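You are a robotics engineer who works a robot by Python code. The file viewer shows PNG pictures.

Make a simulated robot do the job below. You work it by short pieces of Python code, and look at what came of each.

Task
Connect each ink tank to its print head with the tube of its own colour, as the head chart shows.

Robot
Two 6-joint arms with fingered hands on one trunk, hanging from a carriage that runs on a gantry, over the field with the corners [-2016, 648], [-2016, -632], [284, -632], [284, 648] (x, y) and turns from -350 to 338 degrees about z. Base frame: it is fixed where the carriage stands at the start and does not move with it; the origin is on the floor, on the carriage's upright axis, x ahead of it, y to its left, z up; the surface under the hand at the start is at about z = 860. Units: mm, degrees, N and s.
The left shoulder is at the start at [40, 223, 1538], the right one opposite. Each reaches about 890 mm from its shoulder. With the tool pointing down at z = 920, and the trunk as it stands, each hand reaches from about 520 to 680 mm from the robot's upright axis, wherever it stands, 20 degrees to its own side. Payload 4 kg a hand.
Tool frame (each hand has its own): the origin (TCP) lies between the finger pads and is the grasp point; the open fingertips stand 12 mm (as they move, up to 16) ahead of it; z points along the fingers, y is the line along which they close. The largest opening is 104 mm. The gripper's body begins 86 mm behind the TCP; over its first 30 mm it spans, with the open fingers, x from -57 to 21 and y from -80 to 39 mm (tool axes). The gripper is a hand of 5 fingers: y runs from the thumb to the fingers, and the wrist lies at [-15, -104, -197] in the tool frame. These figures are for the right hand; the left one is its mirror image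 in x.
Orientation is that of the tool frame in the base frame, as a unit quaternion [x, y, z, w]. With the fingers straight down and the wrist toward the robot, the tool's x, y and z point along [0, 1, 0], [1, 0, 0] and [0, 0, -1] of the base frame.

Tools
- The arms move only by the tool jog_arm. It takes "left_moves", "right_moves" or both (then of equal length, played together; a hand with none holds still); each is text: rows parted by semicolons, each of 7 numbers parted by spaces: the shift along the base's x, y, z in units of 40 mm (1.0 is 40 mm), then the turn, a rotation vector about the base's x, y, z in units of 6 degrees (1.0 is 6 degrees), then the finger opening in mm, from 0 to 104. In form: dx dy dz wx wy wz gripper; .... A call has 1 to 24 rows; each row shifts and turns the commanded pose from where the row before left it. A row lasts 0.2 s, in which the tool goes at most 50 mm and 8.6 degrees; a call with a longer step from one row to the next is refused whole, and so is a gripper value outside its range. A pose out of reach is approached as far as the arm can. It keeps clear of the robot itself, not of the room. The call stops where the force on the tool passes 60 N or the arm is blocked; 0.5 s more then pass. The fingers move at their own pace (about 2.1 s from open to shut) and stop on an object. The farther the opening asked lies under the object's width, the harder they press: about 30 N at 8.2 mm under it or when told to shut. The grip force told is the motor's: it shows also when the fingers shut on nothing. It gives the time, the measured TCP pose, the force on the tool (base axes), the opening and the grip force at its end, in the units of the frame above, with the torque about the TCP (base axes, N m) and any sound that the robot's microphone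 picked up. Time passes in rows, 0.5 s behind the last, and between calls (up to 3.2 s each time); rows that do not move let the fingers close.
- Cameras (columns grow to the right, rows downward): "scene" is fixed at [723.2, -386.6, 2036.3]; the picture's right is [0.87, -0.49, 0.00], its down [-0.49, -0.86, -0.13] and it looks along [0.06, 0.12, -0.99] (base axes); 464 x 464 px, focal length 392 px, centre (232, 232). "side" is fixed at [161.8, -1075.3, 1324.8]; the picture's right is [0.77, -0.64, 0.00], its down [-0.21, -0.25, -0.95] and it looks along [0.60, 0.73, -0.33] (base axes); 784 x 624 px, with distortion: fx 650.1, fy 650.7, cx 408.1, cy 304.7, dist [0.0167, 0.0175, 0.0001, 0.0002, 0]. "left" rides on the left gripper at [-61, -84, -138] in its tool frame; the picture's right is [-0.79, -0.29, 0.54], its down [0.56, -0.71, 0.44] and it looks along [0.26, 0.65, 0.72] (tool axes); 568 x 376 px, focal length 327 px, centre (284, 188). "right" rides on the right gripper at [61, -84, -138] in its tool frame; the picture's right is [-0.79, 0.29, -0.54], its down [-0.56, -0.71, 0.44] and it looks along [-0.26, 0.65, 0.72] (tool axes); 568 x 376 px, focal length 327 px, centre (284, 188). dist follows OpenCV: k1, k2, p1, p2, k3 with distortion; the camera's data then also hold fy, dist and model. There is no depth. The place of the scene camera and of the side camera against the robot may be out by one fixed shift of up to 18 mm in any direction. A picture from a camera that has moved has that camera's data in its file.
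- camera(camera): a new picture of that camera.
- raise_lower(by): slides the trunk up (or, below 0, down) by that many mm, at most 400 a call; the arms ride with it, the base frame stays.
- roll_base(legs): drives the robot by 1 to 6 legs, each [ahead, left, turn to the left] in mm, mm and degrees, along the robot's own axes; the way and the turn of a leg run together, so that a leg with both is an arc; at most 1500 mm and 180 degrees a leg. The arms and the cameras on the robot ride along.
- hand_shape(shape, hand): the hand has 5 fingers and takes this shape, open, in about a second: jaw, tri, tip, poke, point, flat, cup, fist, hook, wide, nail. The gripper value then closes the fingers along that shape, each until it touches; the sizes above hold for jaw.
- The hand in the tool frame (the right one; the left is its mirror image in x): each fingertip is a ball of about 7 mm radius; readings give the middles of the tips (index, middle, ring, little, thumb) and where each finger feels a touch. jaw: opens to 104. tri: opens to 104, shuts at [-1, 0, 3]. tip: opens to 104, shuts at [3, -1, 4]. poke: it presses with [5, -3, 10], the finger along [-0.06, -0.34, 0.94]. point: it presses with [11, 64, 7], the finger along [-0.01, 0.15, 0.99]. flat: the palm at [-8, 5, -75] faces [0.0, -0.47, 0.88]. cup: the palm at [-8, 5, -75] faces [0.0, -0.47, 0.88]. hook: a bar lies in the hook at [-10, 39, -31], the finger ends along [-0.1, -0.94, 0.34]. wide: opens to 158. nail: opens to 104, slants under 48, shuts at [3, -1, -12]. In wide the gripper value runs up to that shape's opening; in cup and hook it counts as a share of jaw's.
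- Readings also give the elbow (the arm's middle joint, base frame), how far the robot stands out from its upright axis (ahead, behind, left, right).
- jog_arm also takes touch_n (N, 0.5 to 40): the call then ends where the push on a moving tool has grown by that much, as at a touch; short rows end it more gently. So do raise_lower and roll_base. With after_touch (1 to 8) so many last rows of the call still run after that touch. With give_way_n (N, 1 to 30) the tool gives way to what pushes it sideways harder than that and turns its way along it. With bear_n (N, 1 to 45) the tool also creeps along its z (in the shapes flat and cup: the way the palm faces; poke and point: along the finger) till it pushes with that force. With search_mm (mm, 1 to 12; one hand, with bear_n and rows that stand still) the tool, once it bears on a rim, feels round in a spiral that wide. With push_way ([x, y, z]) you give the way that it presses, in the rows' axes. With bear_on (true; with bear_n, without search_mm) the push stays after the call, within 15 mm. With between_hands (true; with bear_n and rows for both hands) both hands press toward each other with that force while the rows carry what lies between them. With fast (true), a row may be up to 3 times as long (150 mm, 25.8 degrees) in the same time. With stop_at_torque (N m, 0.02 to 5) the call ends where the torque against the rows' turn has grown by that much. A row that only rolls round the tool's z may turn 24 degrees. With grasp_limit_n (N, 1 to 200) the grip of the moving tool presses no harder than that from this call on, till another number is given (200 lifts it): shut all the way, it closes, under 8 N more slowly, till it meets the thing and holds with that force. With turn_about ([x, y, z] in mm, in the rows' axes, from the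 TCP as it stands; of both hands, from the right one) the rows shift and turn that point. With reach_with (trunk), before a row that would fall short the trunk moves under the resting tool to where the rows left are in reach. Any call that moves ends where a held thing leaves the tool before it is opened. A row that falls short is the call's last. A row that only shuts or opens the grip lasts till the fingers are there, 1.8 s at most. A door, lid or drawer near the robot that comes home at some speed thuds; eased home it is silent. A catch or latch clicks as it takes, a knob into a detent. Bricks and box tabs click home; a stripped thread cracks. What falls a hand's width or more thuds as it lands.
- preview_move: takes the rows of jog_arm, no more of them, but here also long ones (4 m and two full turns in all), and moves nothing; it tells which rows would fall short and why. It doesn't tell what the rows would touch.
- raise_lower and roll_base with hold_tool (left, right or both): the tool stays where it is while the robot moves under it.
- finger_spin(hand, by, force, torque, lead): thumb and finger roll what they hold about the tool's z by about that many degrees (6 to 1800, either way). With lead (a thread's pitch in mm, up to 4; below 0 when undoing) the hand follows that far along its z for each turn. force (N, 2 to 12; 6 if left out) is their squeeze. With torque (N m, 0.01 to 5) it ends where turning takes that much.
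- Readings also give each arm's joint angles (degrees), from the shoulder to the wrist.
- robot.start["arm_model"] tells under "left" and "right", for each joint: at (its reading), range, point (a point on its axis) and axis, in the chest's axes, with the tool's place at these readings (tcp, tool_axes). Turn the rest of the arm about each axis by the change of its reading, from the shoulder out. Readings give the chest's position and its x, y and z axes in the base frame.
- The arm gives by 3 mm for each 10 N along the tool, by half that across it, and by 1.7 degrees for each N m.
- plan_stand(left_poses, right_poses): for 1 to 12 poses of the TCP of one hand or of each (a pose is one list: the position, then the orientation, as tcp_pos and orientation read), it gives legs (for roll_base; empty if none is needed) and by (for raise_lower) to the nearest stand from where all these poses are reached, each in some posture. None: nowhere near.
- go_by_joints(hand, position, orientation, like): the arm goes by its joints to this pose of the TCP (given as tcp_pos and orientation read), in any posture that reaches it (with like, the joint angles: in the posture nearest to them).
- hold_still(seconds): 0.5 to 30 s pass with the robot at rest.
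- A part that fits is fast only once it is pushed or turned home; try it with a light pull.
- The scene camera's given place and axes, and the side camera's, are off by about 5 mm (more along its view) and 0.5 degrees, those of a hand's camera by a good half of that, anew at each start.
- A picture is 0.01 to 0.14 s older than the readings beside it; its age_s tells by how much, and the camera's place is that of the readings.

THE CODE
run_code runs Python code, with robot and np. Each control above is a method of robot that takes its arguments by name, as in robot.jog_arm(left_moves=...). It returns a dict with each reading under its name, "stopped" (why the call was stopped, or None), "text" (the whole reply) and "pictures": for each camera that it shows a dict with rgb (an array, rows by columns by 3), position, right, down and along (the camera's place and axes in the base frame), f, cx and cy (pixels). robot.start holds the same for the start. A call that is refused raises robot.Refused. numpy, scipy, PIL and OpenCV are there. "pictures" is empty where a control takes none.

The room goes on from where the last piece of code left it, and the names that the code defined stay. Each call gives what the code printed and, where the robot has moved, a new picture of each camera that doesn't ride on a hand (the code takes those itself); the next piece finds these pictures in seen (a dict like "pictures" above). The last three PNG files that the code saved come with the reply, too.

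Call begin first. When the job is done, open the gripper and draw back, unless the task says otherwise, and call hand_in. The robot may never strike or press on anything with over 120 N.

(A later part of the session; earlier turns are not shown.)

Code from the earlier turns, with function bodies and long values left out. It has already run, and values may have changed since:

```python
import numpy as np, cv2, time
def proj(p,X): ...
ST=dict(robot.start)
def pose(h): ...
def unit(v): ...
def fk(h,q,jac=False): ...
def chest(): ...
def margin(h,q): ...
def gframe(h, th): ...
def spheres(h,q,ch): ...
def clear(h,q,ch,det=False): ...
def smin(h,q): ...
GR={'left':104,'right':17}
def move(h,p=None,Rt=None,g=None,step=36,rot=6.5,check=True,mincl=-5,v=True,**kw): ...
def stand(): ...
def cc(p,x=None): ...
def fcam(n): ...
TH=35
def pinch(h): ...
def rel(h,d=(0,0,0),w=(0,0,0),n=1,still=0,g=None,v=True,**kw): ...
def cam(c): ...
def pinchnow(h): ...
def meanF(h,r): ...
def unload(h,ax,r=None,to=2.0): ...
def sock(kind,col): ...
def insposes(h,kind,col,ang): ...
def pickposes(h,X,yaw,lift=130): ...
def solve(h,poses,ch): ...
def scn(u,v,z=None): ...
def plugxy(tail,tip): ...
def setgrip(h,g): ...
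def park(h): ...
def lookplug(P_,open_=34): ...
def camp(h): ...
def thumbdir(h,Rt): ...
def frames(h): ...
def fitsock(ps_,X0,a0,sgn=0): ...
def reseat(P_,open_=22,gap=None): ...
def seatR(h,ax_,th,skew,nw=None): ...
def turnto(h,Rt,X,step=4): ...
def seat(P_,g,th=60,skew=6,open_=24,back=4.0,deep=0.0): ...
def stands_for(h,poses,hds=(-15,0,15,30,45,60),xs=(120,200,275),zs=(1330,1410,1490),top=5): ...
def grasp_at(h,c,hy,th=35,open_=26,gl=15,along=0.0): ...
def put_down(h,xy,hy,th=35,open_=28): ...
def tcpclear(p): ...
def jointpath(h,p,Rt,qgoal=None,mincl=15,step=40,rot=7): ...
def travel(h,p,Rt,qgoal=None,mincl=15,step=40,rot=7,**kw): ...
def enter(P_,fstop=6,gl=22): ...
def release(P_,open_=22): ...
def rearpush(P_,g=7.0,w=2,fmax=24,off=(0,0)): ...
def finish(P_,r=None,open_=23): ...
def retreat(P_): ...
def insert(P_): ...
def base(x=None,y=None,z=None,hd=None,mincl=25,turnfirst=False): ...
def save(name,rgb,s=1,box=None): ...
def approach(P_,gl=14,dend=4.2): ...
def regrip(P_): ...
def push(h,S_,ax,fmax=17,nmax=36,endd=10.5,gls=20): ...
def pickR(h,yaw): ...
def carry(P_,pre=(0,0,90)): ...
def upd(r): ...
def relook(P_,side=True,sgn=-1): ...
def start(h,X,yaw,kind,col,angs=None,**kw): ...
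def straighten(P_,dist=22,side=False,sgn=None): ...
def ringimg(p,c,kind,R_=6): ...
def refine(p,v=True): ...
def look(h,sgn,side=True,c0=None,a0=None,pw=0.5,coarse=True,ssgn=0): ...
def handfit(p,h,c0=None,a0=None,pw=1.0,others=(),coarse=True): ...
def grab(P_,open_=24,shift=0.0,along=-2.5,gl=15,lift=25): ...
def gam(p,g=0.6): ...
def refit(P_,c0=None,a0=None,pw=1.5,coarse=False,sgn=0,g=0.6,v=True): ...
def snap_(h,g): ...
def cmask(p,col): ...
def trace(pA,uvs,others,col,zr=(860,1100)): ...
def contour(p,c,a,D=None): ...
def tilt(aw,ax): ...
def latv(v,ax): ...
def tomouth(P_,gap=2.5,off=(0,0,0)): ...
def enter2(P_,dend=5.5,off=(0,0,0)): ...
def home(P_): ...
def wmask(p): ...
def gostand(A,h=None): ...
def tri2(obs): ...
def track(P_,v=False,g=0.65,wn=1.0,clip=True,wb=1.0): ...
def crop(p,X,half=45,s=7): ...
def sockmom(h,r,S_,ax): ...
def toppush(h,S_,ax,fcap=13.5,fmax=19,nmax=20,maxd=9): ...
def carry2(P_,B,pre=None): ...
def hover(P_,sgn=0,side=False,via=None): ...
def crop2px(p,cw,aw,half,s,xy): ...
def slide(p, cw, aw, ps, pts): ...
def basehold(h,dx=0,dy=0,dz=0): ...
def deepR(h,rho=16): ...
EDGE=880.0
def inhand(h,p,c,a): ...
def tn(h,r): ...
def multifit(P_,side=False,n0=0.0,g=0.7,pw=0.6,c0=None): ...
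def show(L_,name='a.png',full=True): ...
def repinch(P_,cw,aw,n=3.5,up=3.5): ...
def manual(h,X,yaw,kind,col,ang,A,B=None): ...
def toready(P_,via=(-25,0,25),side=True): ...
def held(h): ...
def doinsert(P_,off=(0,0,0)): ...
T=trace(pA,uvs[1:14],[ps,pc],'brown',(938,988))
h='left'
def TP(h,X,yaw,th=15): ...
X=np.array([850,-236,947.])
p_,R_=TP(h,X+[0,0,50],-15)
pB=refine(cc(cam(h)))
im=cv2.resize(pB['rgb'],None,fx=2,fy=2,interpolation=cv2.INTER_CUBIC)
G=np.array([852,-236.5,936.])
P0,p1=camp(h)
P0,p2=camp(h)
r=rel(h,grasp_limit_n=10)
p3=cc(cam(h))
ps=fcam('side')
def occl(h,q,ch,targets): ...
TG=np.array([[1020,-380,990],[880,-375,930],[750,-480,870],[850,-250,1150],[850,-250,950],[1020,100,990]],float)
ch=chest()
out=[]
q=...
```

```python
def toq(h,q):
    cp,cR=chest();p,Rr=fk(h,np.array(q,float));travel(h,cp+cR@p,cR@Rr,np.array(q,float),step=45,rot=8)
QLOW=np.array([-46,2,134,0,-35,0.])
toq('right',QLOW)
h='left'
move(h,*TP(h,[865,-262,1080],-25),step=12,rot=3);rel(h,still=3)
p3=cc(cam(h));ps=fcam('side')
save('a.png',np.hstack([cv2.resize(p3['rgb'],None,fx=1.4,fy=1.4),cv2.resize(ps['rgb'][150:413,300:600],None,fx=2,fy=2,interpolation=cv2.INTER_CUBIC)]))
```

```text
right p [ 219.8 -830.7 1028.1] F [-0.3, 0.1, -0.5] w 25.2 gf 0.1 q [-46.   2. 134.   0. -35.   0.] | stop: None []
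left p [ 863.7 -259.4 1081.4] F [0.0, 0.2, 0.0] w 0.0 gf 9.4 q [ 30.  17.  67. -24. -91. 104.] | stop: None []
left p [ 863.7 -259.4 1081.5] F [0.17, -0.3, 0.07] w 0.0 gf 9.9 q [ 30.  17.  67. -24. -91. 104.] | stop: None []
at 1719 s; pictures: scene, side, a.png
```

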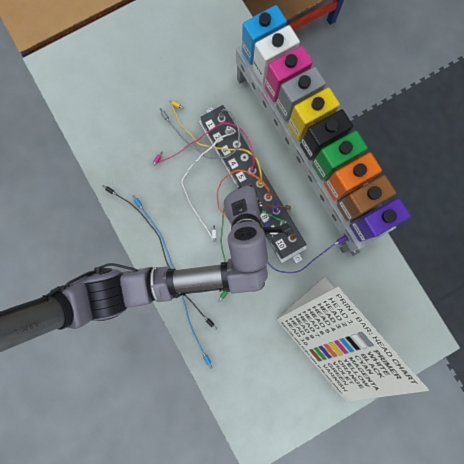

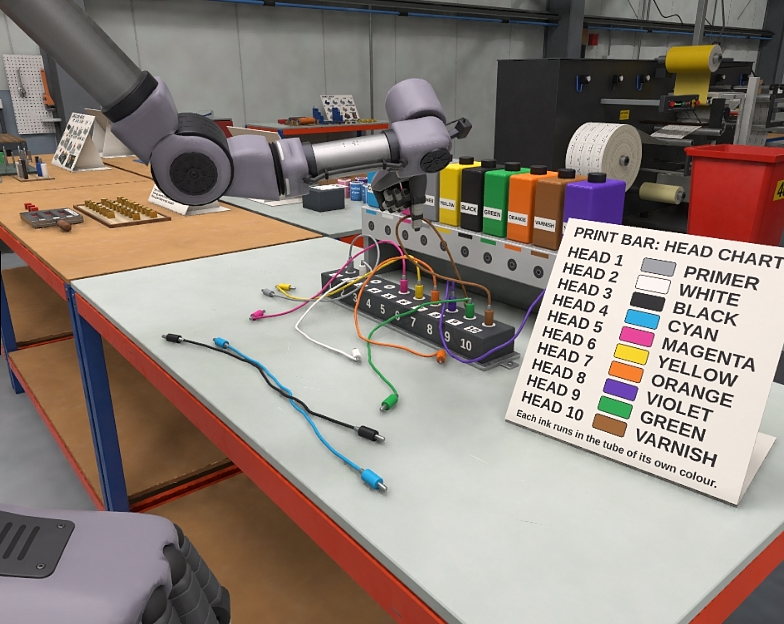

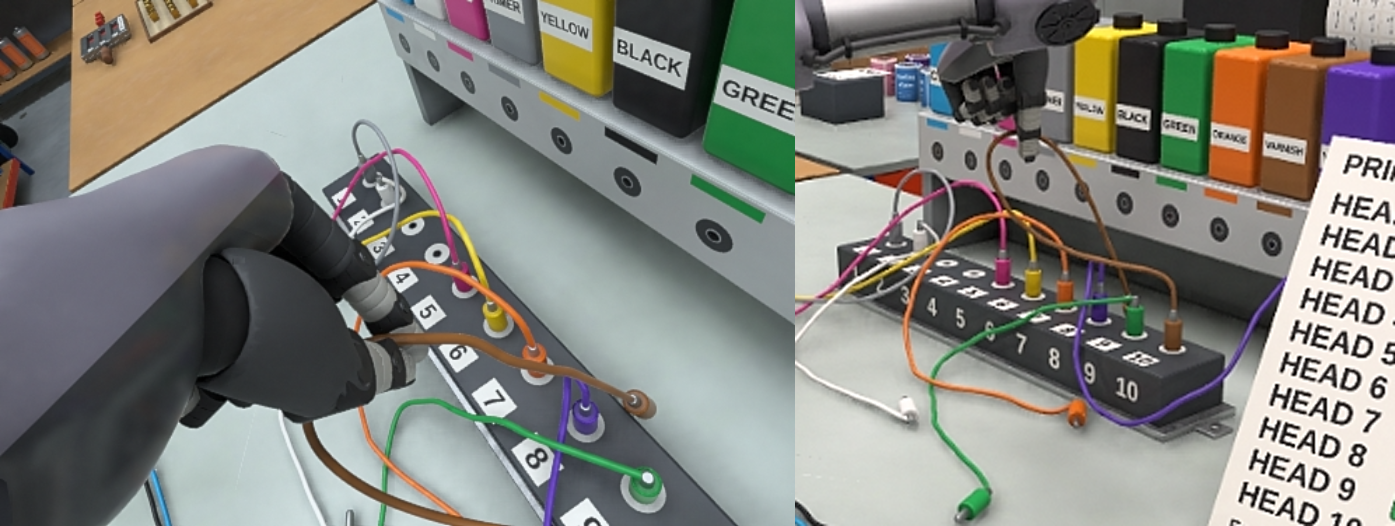

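```python
move(h,*TP(h,[895,-300,1105],-25),step=10,rot=3)
base(z=1560)
rel(h,still=4)
p3=cc(cam(h));ps=fcam('side')
save('a.png',np.hstack([cv2.resize(p3['rgb'],None,fx=1.4,fy=1.4),cv2.resize(ps['rgb'][120:383,320:620],None,fx=2,fy=2,interpolation=cv2.INTER_CUBIC)]))
```

```text
left p [ 888.7 -299.3 1108.5] F [0.7, 0.7, -0.2] w 0.0 gf 9.5 q [ 38.  14.  59. -28. -91. 104.] | stop: None []
stand [ 118.5 -455.1 1560.7  -29.6]
left p [ 888.1 -300.2 1177.3] F [-0.15, 0.04, -0.51] w 0.0 gf 10.0 q [ 38.  14.  58. -28. -91. 104.] | stop: None []
at 1724 s; pictures: scene, side, a.png
```

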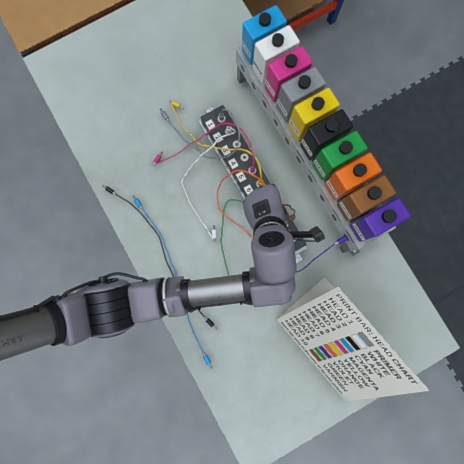

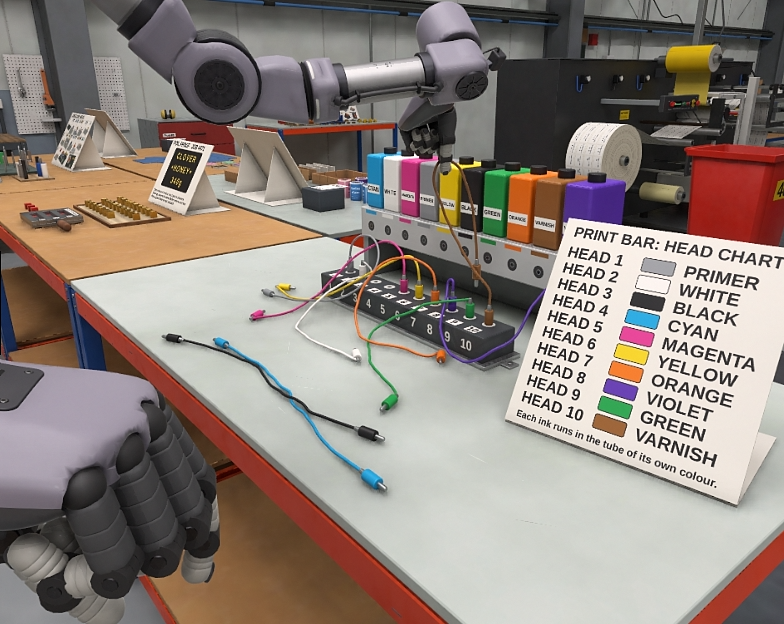

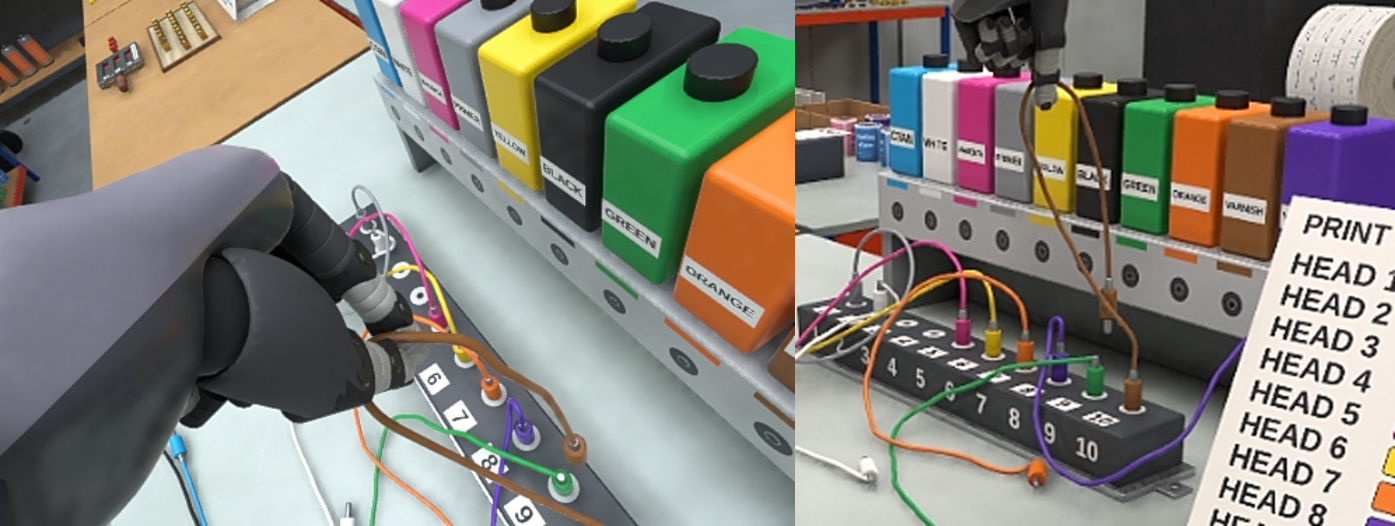

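```python
ims=[]
def snapside(box=(120,383,320,620)):
    ps=fcam('side');return cv2.resize(ps['rgb'][box[0]:box[1],box[2]:box[3]],None,fx=1.6,fy=1.6,interpolation=cv2.INTER_CUBIC)
move(h,*TP(h,[915,-375,1195],-40),step=10,rot=3);rel(h,still=3,v=False);ims.append(snapside())
move(h,*TP(h,[895,-410,1192],-90),step=10,rot=4);rel(h,still=3,v=False);ims.append(snapside())
move(h,*TP(h,[820,-410,1170],-125),step=10,rot=4);rel(h,still=3,v=False);ims.append(snapside())
save('a.png',np.hstack(ims))
```

```text
left p [ 912.3 -369.9 1196.8] F [0.2, 0.3, -0.7] w 0.0 gf 10.4 q [ 43.   9.  55. -31. -84.  93.] | stop: None []
left p [ 894.6 -406.4 1195.5] F [-0.1, -0.1, -0.5] w 0.0 gf 10.4 q [ 32.  15.  77.  -1. -72.  45.] | stop: None []
left p [ 822.  -408.  1170.4] F [-0.5, -0.3, 0.0] w 0.0 gf 9.7 q [ 20.  24.  92.  31. -72.  14.] | stop: None []
at 1735 s; pictures: scene, side, a.png
```

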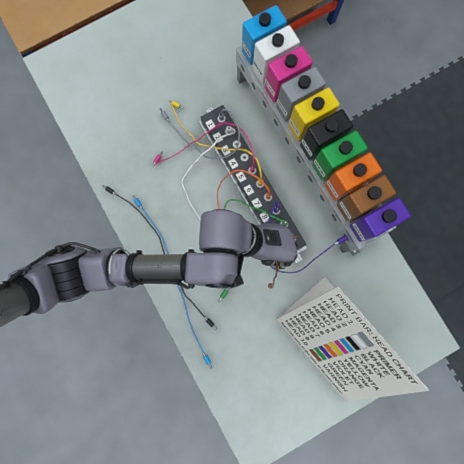

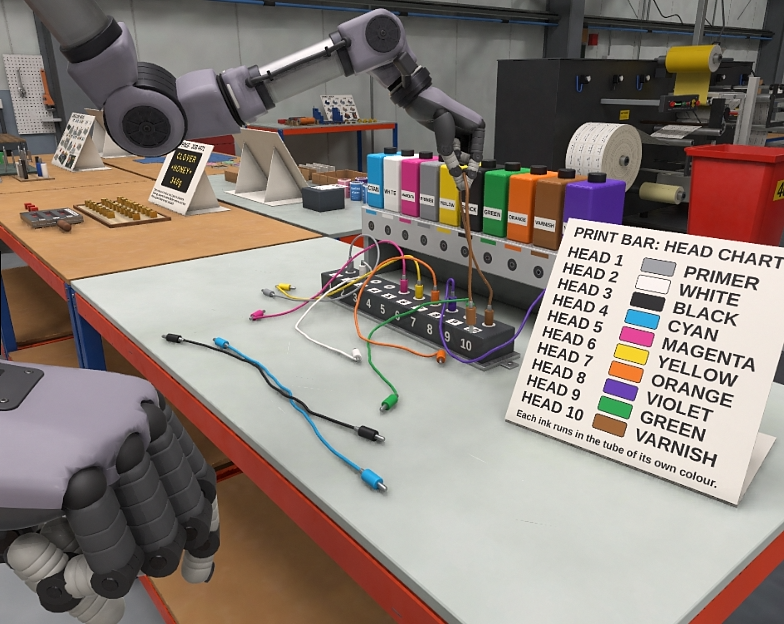

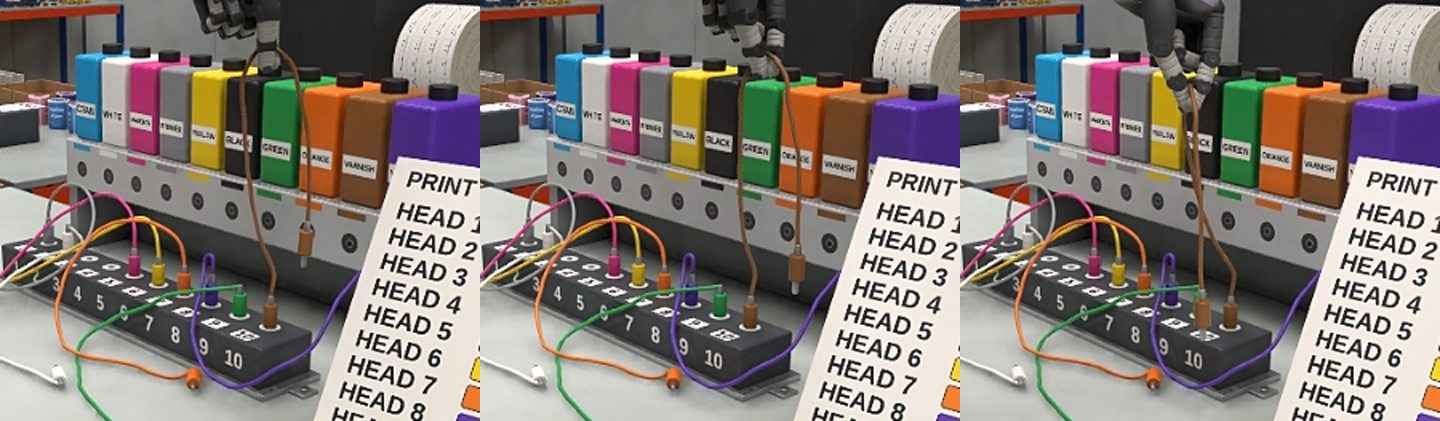

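```python
ims=[];bx=(170,470,300,600)
base(z=1490)
move(h,*TP(h,[765,-435,1085],-100),step=10,rot=4);rel(h,still=3,v=False);ims.append(snapside(bx))
move(h,*TP(h,[762,-425,1050],-95),step=8,rot=4);rel(h,still=3,v=False);ims.append(snapside(bx))
p3=cc(cam(h))
save('a.png',np.hstack(ims+[cv2.resize(p3['rgb'],(725,480))]))
```

```text
stand [ 118.6 -455.1 1492.4  -29.6]
left p [ 766.9 -429.7 1085.5] F [0.5, -0.4, 0.2] w 0.0 gf 10.3 q [ 11.  10. 102.  -1. -75.  40.] | stop: None []
left p [ 760.2 -421.3 1054. ] F [-0.1, -0.5, 0.1] w 0.0 gf 10.1 q [  9.   8.  99.  -6. -71.  46.] | stop: None []
at 1744 s; pictures: scene, side, a.png
```

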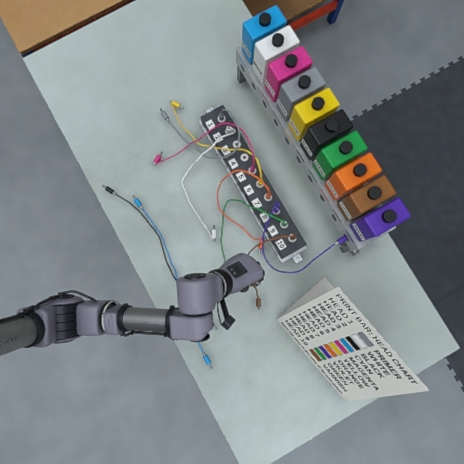

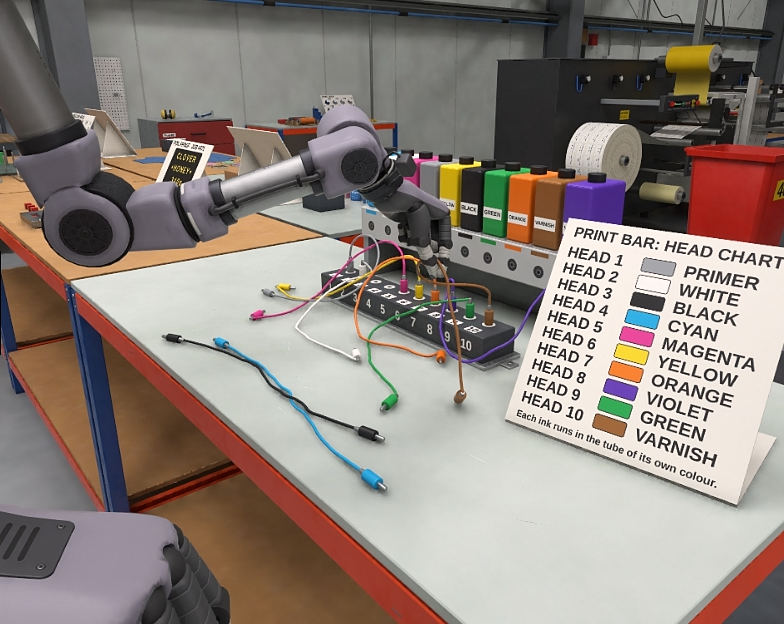

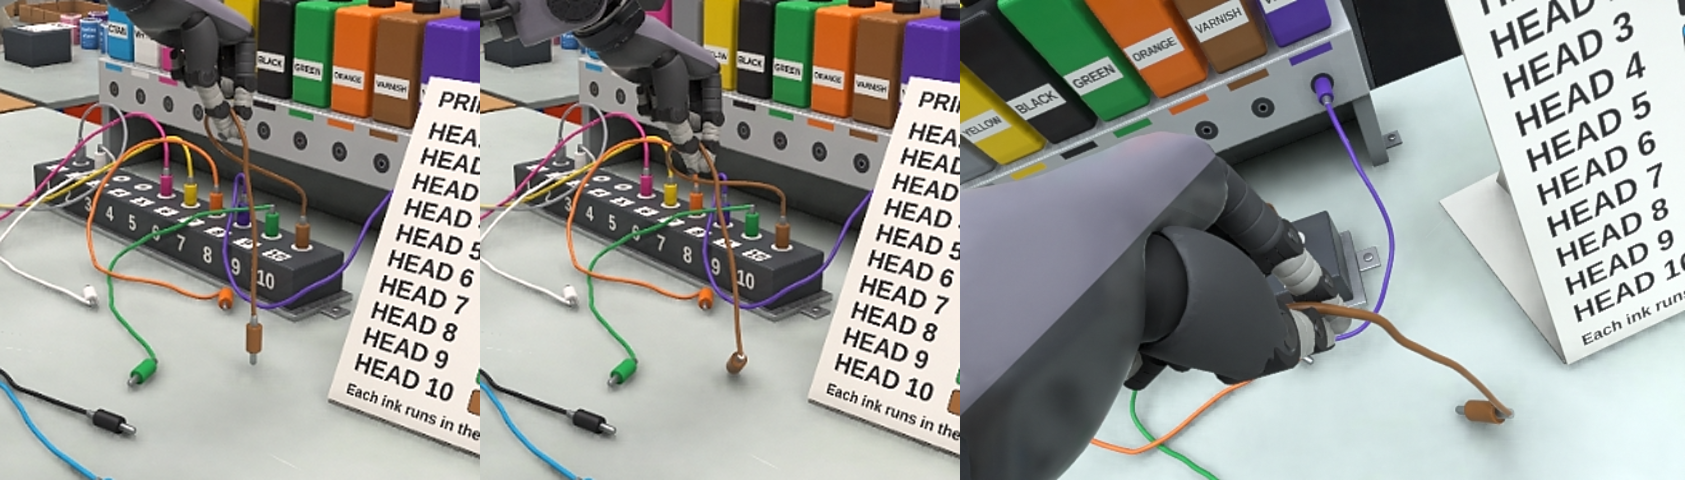

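```python
ims=[]
move(h,*TP(h,[762,-455,1082],-95),step=8,rot=4);rel(h,still=5,v=False);ims.append(snapside(bx))
rel(h,(0,30,-13),n=8,still=2);ims.append(snapside(bx))
rel(h,(0,35,-8),n=8,still=2);ims.append(snapside(bx))
p3=cc(cam(h))
save('a.png',np.hstack(ims+[cv2.resize(p3['rgb'],(725,480))]))
```

```text
left p [ 762.  -450.8 1083. ] F [0.5, -0.1, -0.2] w 0.0 gf 9.6 q [ 13.   4. 100. -10. -75.  43.] | stop: None []
left p [ 763.6 -419.5 1071.3] F [0.28, 0.32, 0.32] w 0.0 gf 10.2 q [ 10.   9. 101.  -5. -73.  45.] | stop: None []
left p [ 763.  -386.  1062.7] F [-0.3, 0.39, -0.04] w 0.0 gf 9.7 q [  6.  15. 102.  -0. -71.  47.] | stop: None []
at 1751 s; pictures: scene, side, a.png
```

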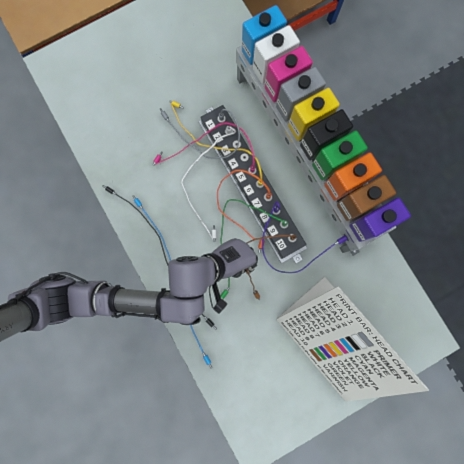

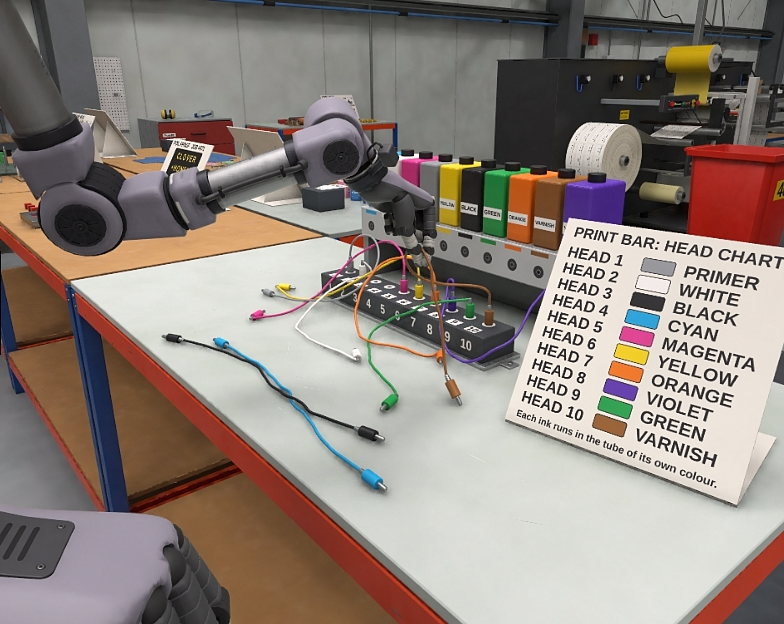

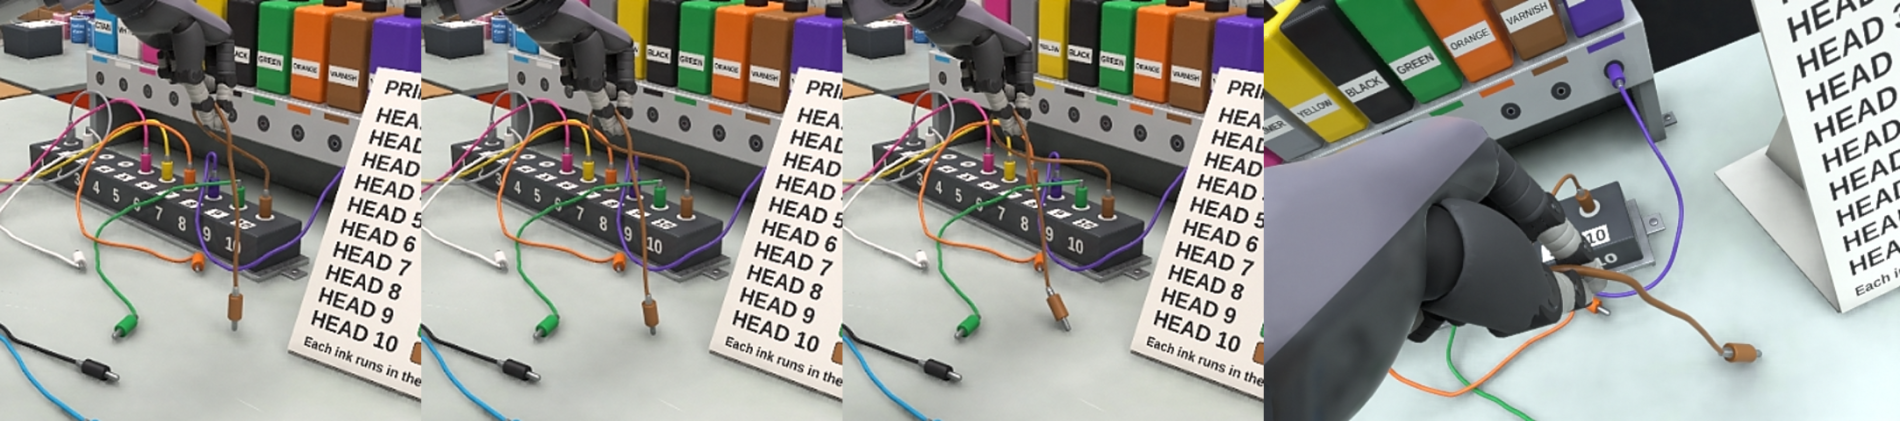

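```python
ims=[]
move(h,*TP(h,[765,-330,1020],-92),step=8,rot=4);ims.append(snapside(bx))
basehold(h,dz=-110)
move(h,*TP(h,[768,-292,968],-90),step=8,rot=4)
move(h,*TP(h,[770,-272,915],-90),step=8,rot=4);rel(h,still=2,v=False);ims.append(snapside(bx))
GR[h]=36;rel(h,still=2,v=False);rel(h,(-8,0,70),n=7,still=2);ims.append(snapside(bx))
p3=cc(cam(h))
save('a.png',np.hstack(ims+[cv2.resize(p3['rgb'],(725,480))]))
```

```text
left p [ 764.7 -323.8 1021.5] F [-1.1, 0.8, -0.7] w 0.0 gf 10.3 q [ -1.  23.  99.   4. -62.  54.] | stop: None []
None
stand [ 118.5 -455.1 1382.9  -29.6] [ 765.7 -323.7 1022.4]
left p [ 767.5 -288.   969.3] F [-0.2, 0.4, -0.7] w 0.0 gf 10.5 q [ -4.  36. 108.  13. -68.  61.] | stop: None []
left p [ 770.4 -267.6  917.1] F [-0.1, -0.5, 0.1] w 0.0 gf 9.9 q [ -6.  33. 100.  10. -59.  60.] | stop: None []
left p [ 762.6 -269.3  987.7] F [-0.36, 0.38, -0.11] w 33.5 gf 0.0 q [ -8.  42. 112.  16. -68.  67.] | stop: None []
at 1764 s; pictures: scene, side, a.png
```

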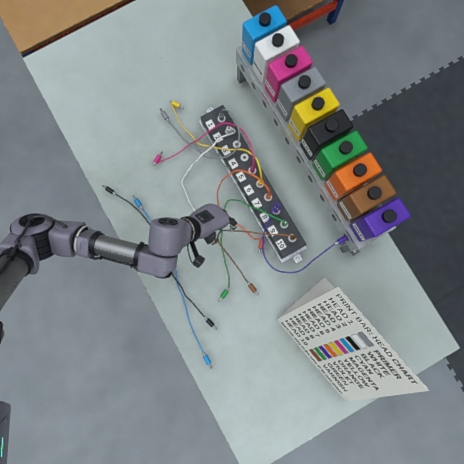

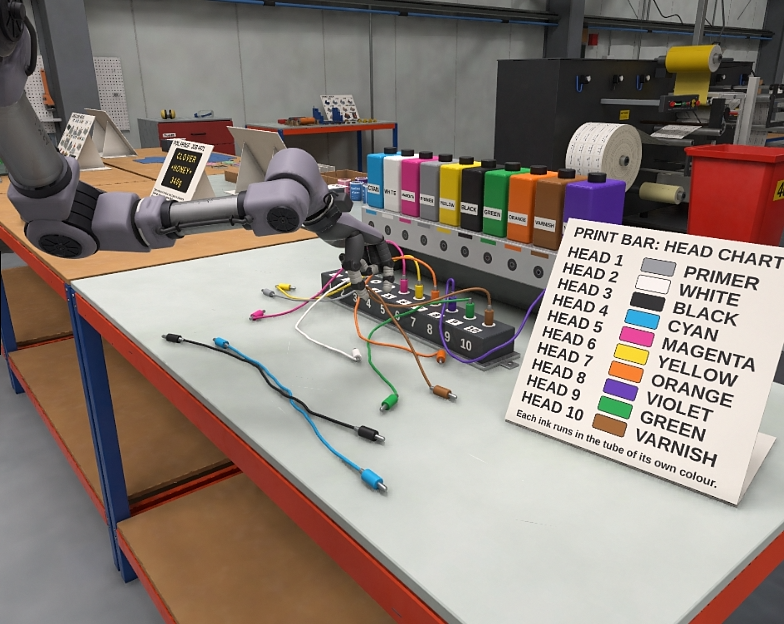

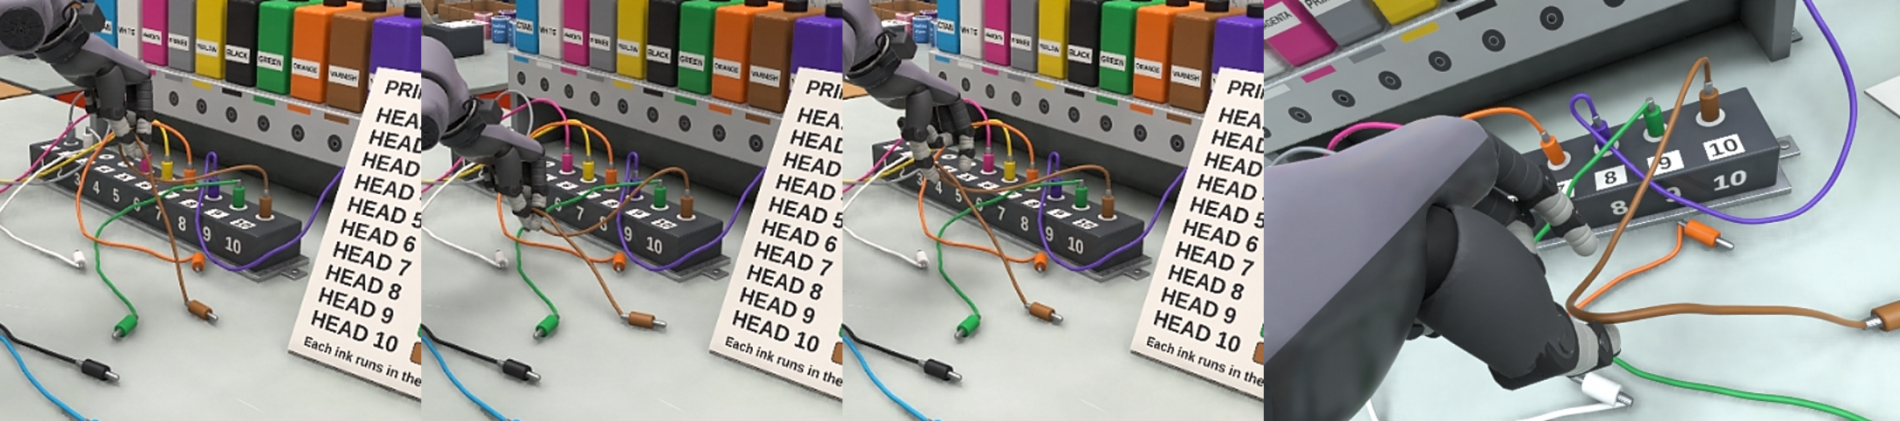

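```python
ims=[]
rel(h,(0,0,-50),n=5,v=False);GR[h]=64;rel(h,still=1,v=False);ims.append(snapside(bx))
rel(h,(-18,8,0),n=3,v=False);rel(h,(-10,8,70),n=7,still=3);ims.append(snapside(bx))
p3=cc(cam(h))
save('a.png',np.hstack(ims+[cv2.resize(p3['rgb'],(725,480))]))
```

```text
left p [ 734.3 -250.6 1008. ] F [-0.04, -0.03, -0.21] w 63.1 gf 0.1 q [-20.  57. 119.  18. -63.  82.] | stop: None []
at 1770 s; pictures: scene, side, a.png
```

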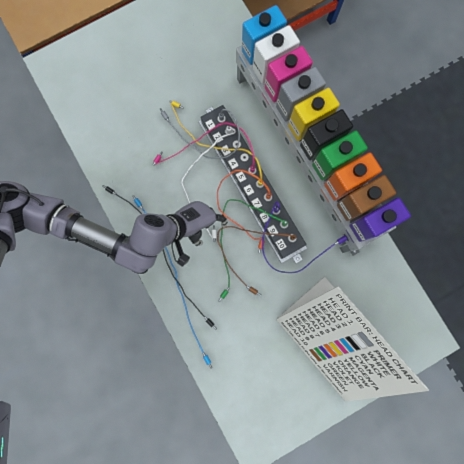

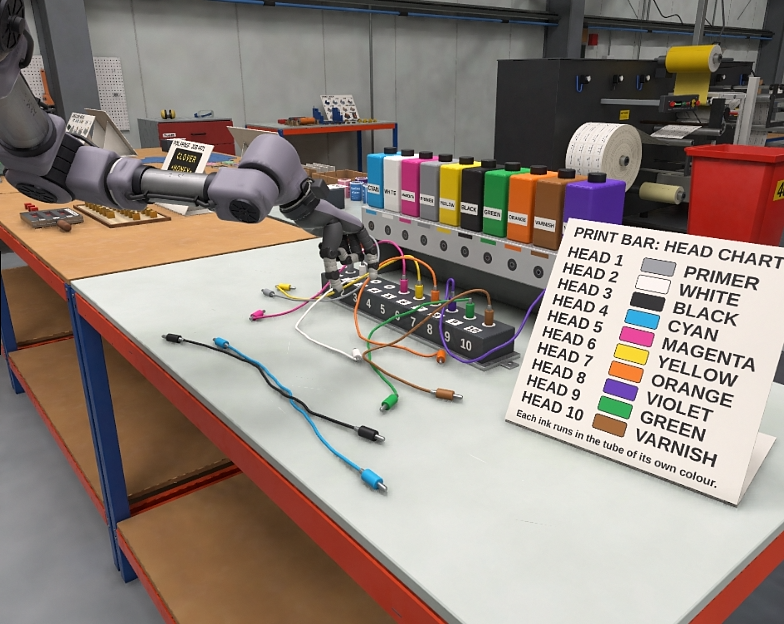

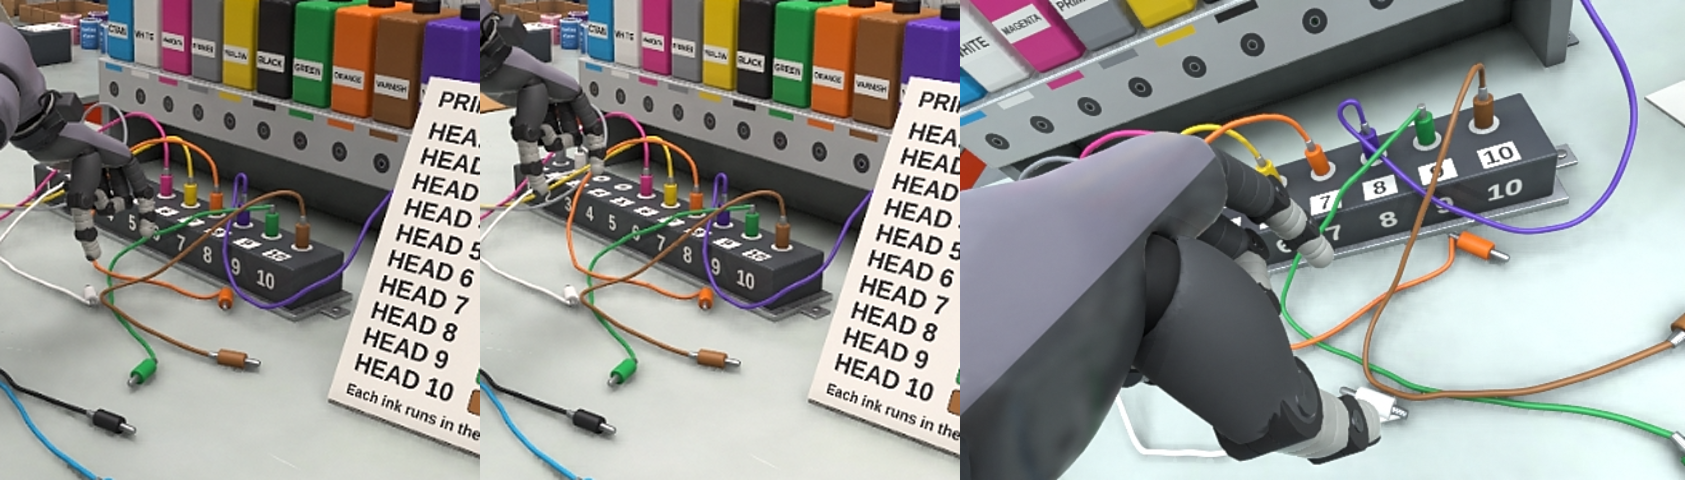

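```python
X,yaw=plugxy((251.5,290),(259,295.5));print(X,yaw)
P=manual('left',X,yaw,'t','brown',45,[120,-450,1330,-30],[275,-450,1490,-30])
rel(h,(0,0,60),n=3,v=False)
base(z=1330)
lookplug(P)
```

```text
[ 758.1  -441.03  867.3 ] -65.78321120157791
pick 62.5 [  4.   3.  97. -19. -62.  84.] ins 55.9 [ 26.  15.  65.   9. -74. 148.] {'table': (117, 17), 'bar': (64, 17), 'rack': (23, 19), 'tanks': (11, 18), 'cam': (724, 0), 'bench2': (850, 3), 'chart': (98, 10)}
stand [ 118.6 -455.1 1330.6  -29.6]
(joint path) left p [ 741.1 -405.7  995.5] F [1.0, 0.0, -0.4] w 33.7 gf 0.1 q [  7.   9. 118. -11. -86.  79.] | stop: None []
plug [ 761.31 -446.24  867.3 ] -61.9 0.62
at 1776 s; pictures: scene, side, a.png
```

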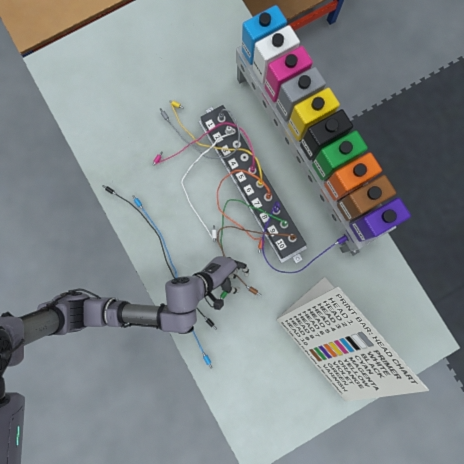

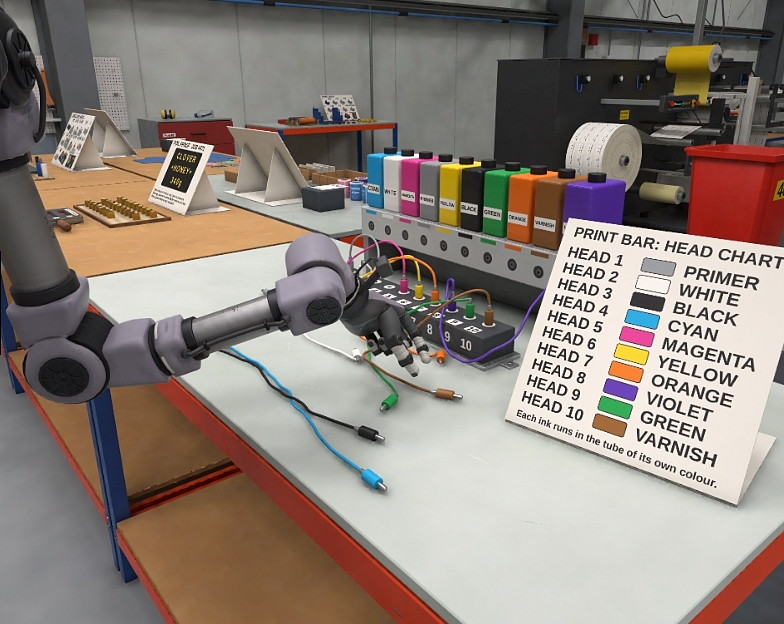

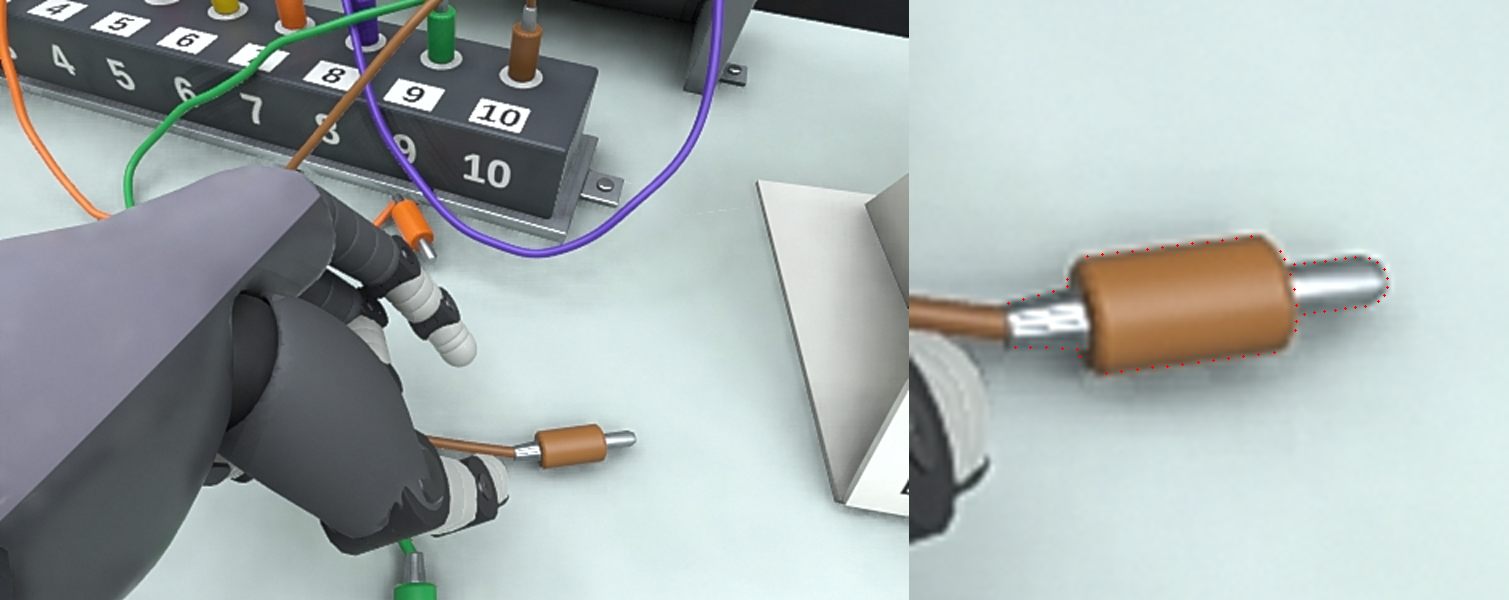

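```python
def todeep(P_,y,up=14,rho=16,pre=True):
    h=P_['h'];Rd=deepR(h,rho);P_['yd']=y;P_['rho']=rho
    X=np.array([EDGE+2.5,y,922.65]);c=pinch(h)+gframe(h,TH)[1]*3.5+gframe(h,TH)[0]*2.5
    tp=X-Rd@c
    if pre:
        p0,R0_=pose(h);move(h,np.r_[p0[:2],max(p0[2],945)],R0_,step=14,v=False)
    travel(h,tp+[-25,0,35],Rd,step=16,rot=4.5,mincl=5)
    move(h,tp+[0,0,up],Rd,step=10,mincl=-15,v=False);r=rel(h,still=2)
    if not held(h): raise Exception('lost plug?')
    L_=multifit(P_,side=True,n0=3.5);show(L_);print(tn(h,r),'c-X',L_['cw']-X,L_['aw']);return L_
ok=grab(P);print(ok,tn(h,ST))
if ok: L=todeep(P,-376)
```

```text
touch at [-0.98  0.65  2.13] [-0.6   0.78  4.05] [[-2.5, 19.3, 11.6], None, None, None, None]
left p [ 757.6 -440.1  870.6] F [-0.87, -2.05, 4.9] w 7.0 gf 14.9 q [  5.   1.  94. -22. -63.  88.] | stop: None ['left_touch: [[-3.9, 3.9, 5.3], -, -, -, [1.9, -11.1, 5.3]]']
left p [ 756.9 -439.9  894.3] F [-0.17, -0.06, -0.5] w 6.8 gf 6.8 q [  6.   1.  98. -22. -67.  86.] | stop: None ['left_touch: [[-4.5, 5.0, 4.9], -, -, -, [-0.4, -7.6, 4.5]]']
[-5.8, 8.3, 4.4] [0.1, -12.9, 3.1] []
handfit c(a,b,n)=[ 2.08 -0.88  3.87] ang(b,n)=[3.1  0.98] tip=[29.73  0.62  4.34] s=0.325
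True [1.4, 2.4]
left p [ 857.2 -368.2  961. ] F [0.5, -0.6, 0.4] w 6.2 gf 6.5 q [  7.  28.  95.  14. -43.  61.] | stop: None ['left_touch: [[-3.6, 4.8, 5.1], -, -, -, [-1.2, -9.1, 5.5]]']
left p [ 879.9 -368.4  940.4] F [-0.4, 0.08, -0.26] w 5.9 gf 6.7 q [ 11.  26.  87.  16. -40.  55.] | stop: None ['left_touch: [[-3.8, 5.1, 5.2], -, -, -, [1.4, -8.9, 3.8]]']
alts(n,tilt,s) [(np.float64(4.7), np.float64(-9.2), np.float64(0.534)), (np.float64(2.9), np.float64(-2.3), np.float64(0.53)), (np.float64(4.4), np.float64(1.3), np.float64(0.525)), (np.float64(3.3), np.float64(5.8), np.float64(0.521))]
inhand [1.12 1.43 4.72] [ 8.69 -9.02]
[2.0, 2.7] c-X [-2.83  1.58 11.95] [-0.19 -0.98  0.1 ]
at 1796 s; pictures: scene, side, c.png, a.png
```

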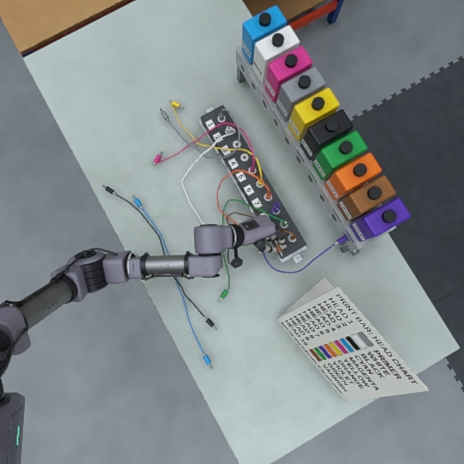

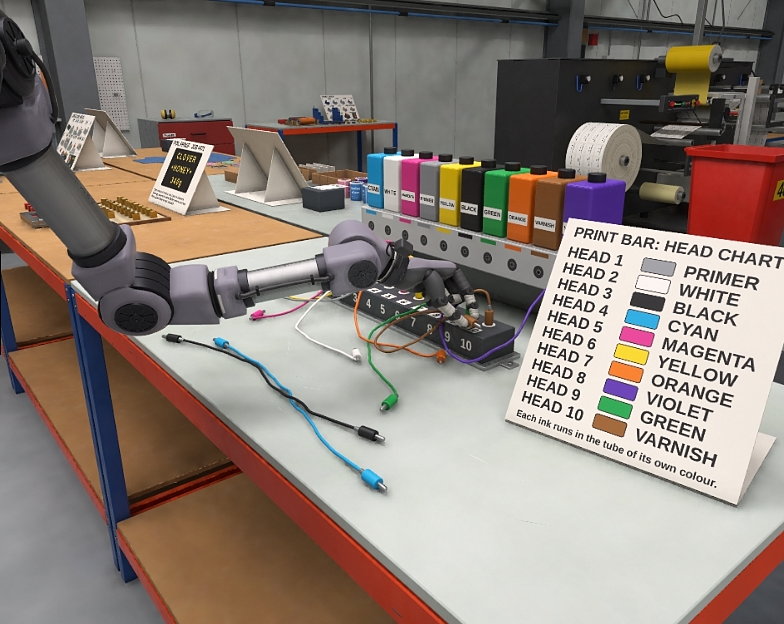

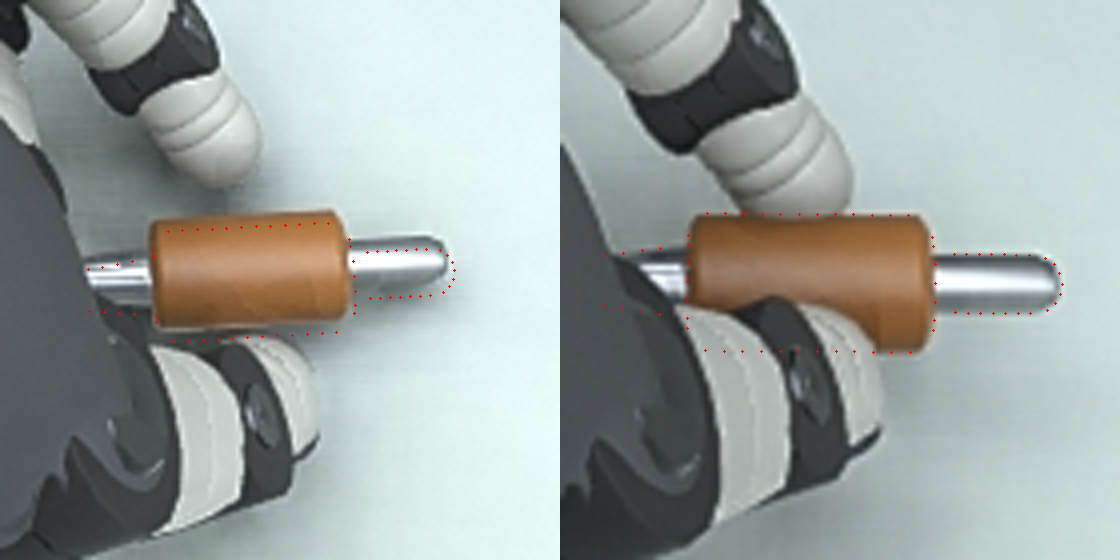

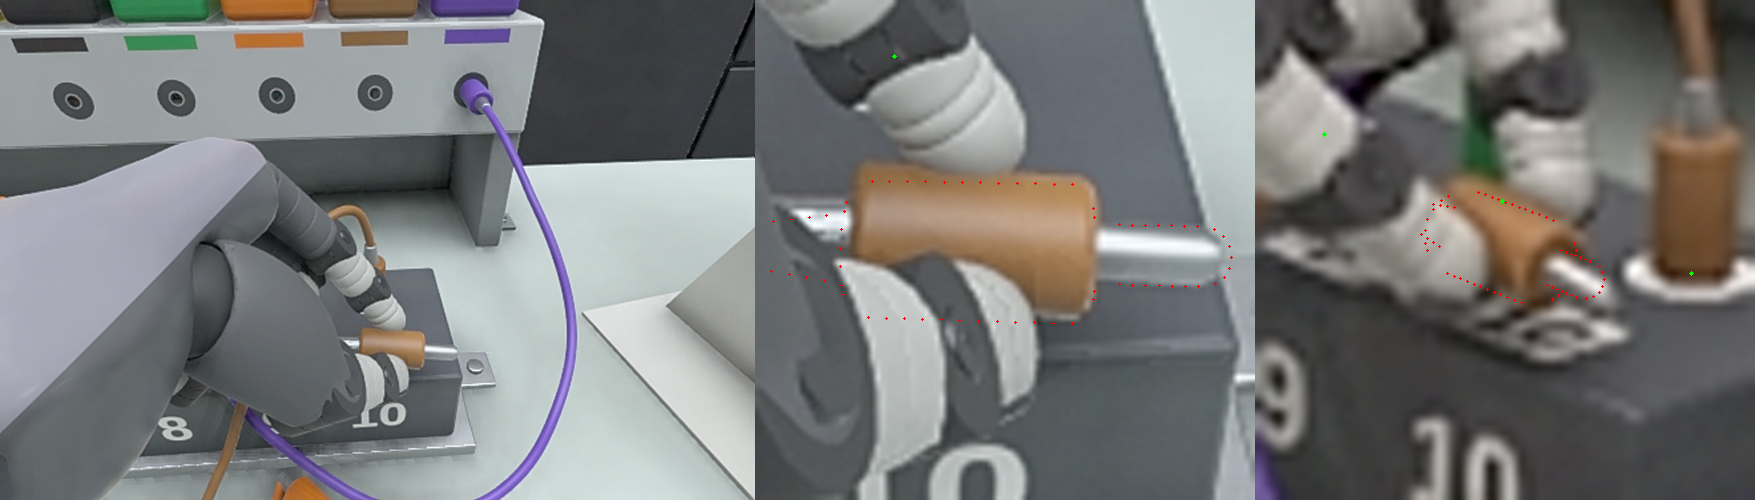

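```python
def deepen(P_,n0=3.8,nT=1.0,fmax=9.5,xo=2.5,lift=14):
    h=P_['h'];A_,N_=gframe(h,TH);rho=np.radians(P_['rho'])
    P0,p=pinchnow(h);nw=p['tR']@N_;cw=P0+nw*n0
    rel(h,[EDGE+xo-cw[0],0,922.65+4.5-cw[2]],n=2,still=3,v=False);F0=meanF(h,ST);out=[]
    for i in range(12):
        r=rel(h,(0,0,-0.9),still=3,v=False);F=meanF(h,r)
        if F[2]>1.5: break
    P0,p=pinchnow(h);ims=[p];nn=lambda P0:(P0[2]-922.65)/np.cos(rho)
    print('contact',P0,'n',round(nn(P0),1),F,tn(h,r),r[h+'_grip_width'])
    rel(h,grasp_limit_n=3,v=False)
    for i in range(10):
        r=rel(h,nw*1.0,still=3,v=False);F=meanF(h,r);P0,p=pinchnow(h)
        out.append(f"[n{nn(P0):.1f} x{P0[0]:.1f} F{F.round(1)} w{r[h+'_grip_width']} {tn(h,r)}]")
        if nn(P0)<nT or F[2]>fmax or not held(h): break
    print('\n'.join(out));ims.append(p)
    r=rel(h,grasp_limit_n=14,v=False);r=rel(h,still=1,v=False)
    r=rel(h,(0,0,lift),n=4,still=3)
    L_=multifit(P_,side=True,n0=1.5);show(L_);print(tn(h,r),L_['aw'])
    save('b.png',np.hstack([crop(q,P0,50,5) for q in ims]));return L_
L=deepen(P,n0=4.3)
```

```text
contact [ 881.73 -372.47  927.57] n 5.1 [-0.58  0.67  1.94] [1.4, 3.6] 5.9
[n4.6 x882.0 F[-0.9  0.7  2.5] w3.1 [2.4, 3.4]]
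[n3.9 x883.0 F[-1.7  0.8  4.2] w3.3 [3.2, 3.2]]
[n3.7 x883.2 F[-1.8  0.7  5.9] w3.5 [2.3, 2.6]]
[n3.6 x883.3 F[-2.   0.1  5.6] w3.5 [2.7, 2.7]]
[n3.6 x883.2 F[-2.9  0.8  7.6] w3.3 [2.8, 2.3]]
[n3.1 x884.2 F[-4.4  0.9  8.8] w3.9 [2.1, 2.8]]
[n1.0 x885.5 F[-1.8  1.2  6.9] w3.8 [0.8, 3.0]]
left p [ 885.6 -368.   934.4] F [-0.07, 0.22, -0.28] w 1.4 gf 6.5 q [ 12.  26.  85.  17. -39.  54.] | stop: None ['left_touch: [[-4.5, 4.1, 5.3], -, -, -, [1.3, -8.7, 4.2]]']
alts(n,tilt,s) [(np.float64(0.5), np.float64(-4.4), np.float64(0.528)), (np.float64(2.2), np.float64(-8.2), np.float64(0.52)), (np.float64(0.2), np.float64(-2.9), np.float64(0.517)), (np.float64(1.2), np.float64(1.3), np.float64(0.504))]
inhand [1.32 1.8  0.55] [10.71 -4.29]
[1.6, 3.0] [-0.2  -0.98  0.01]
at 1813 s; pictures: scene, side, a.png, b.png
```

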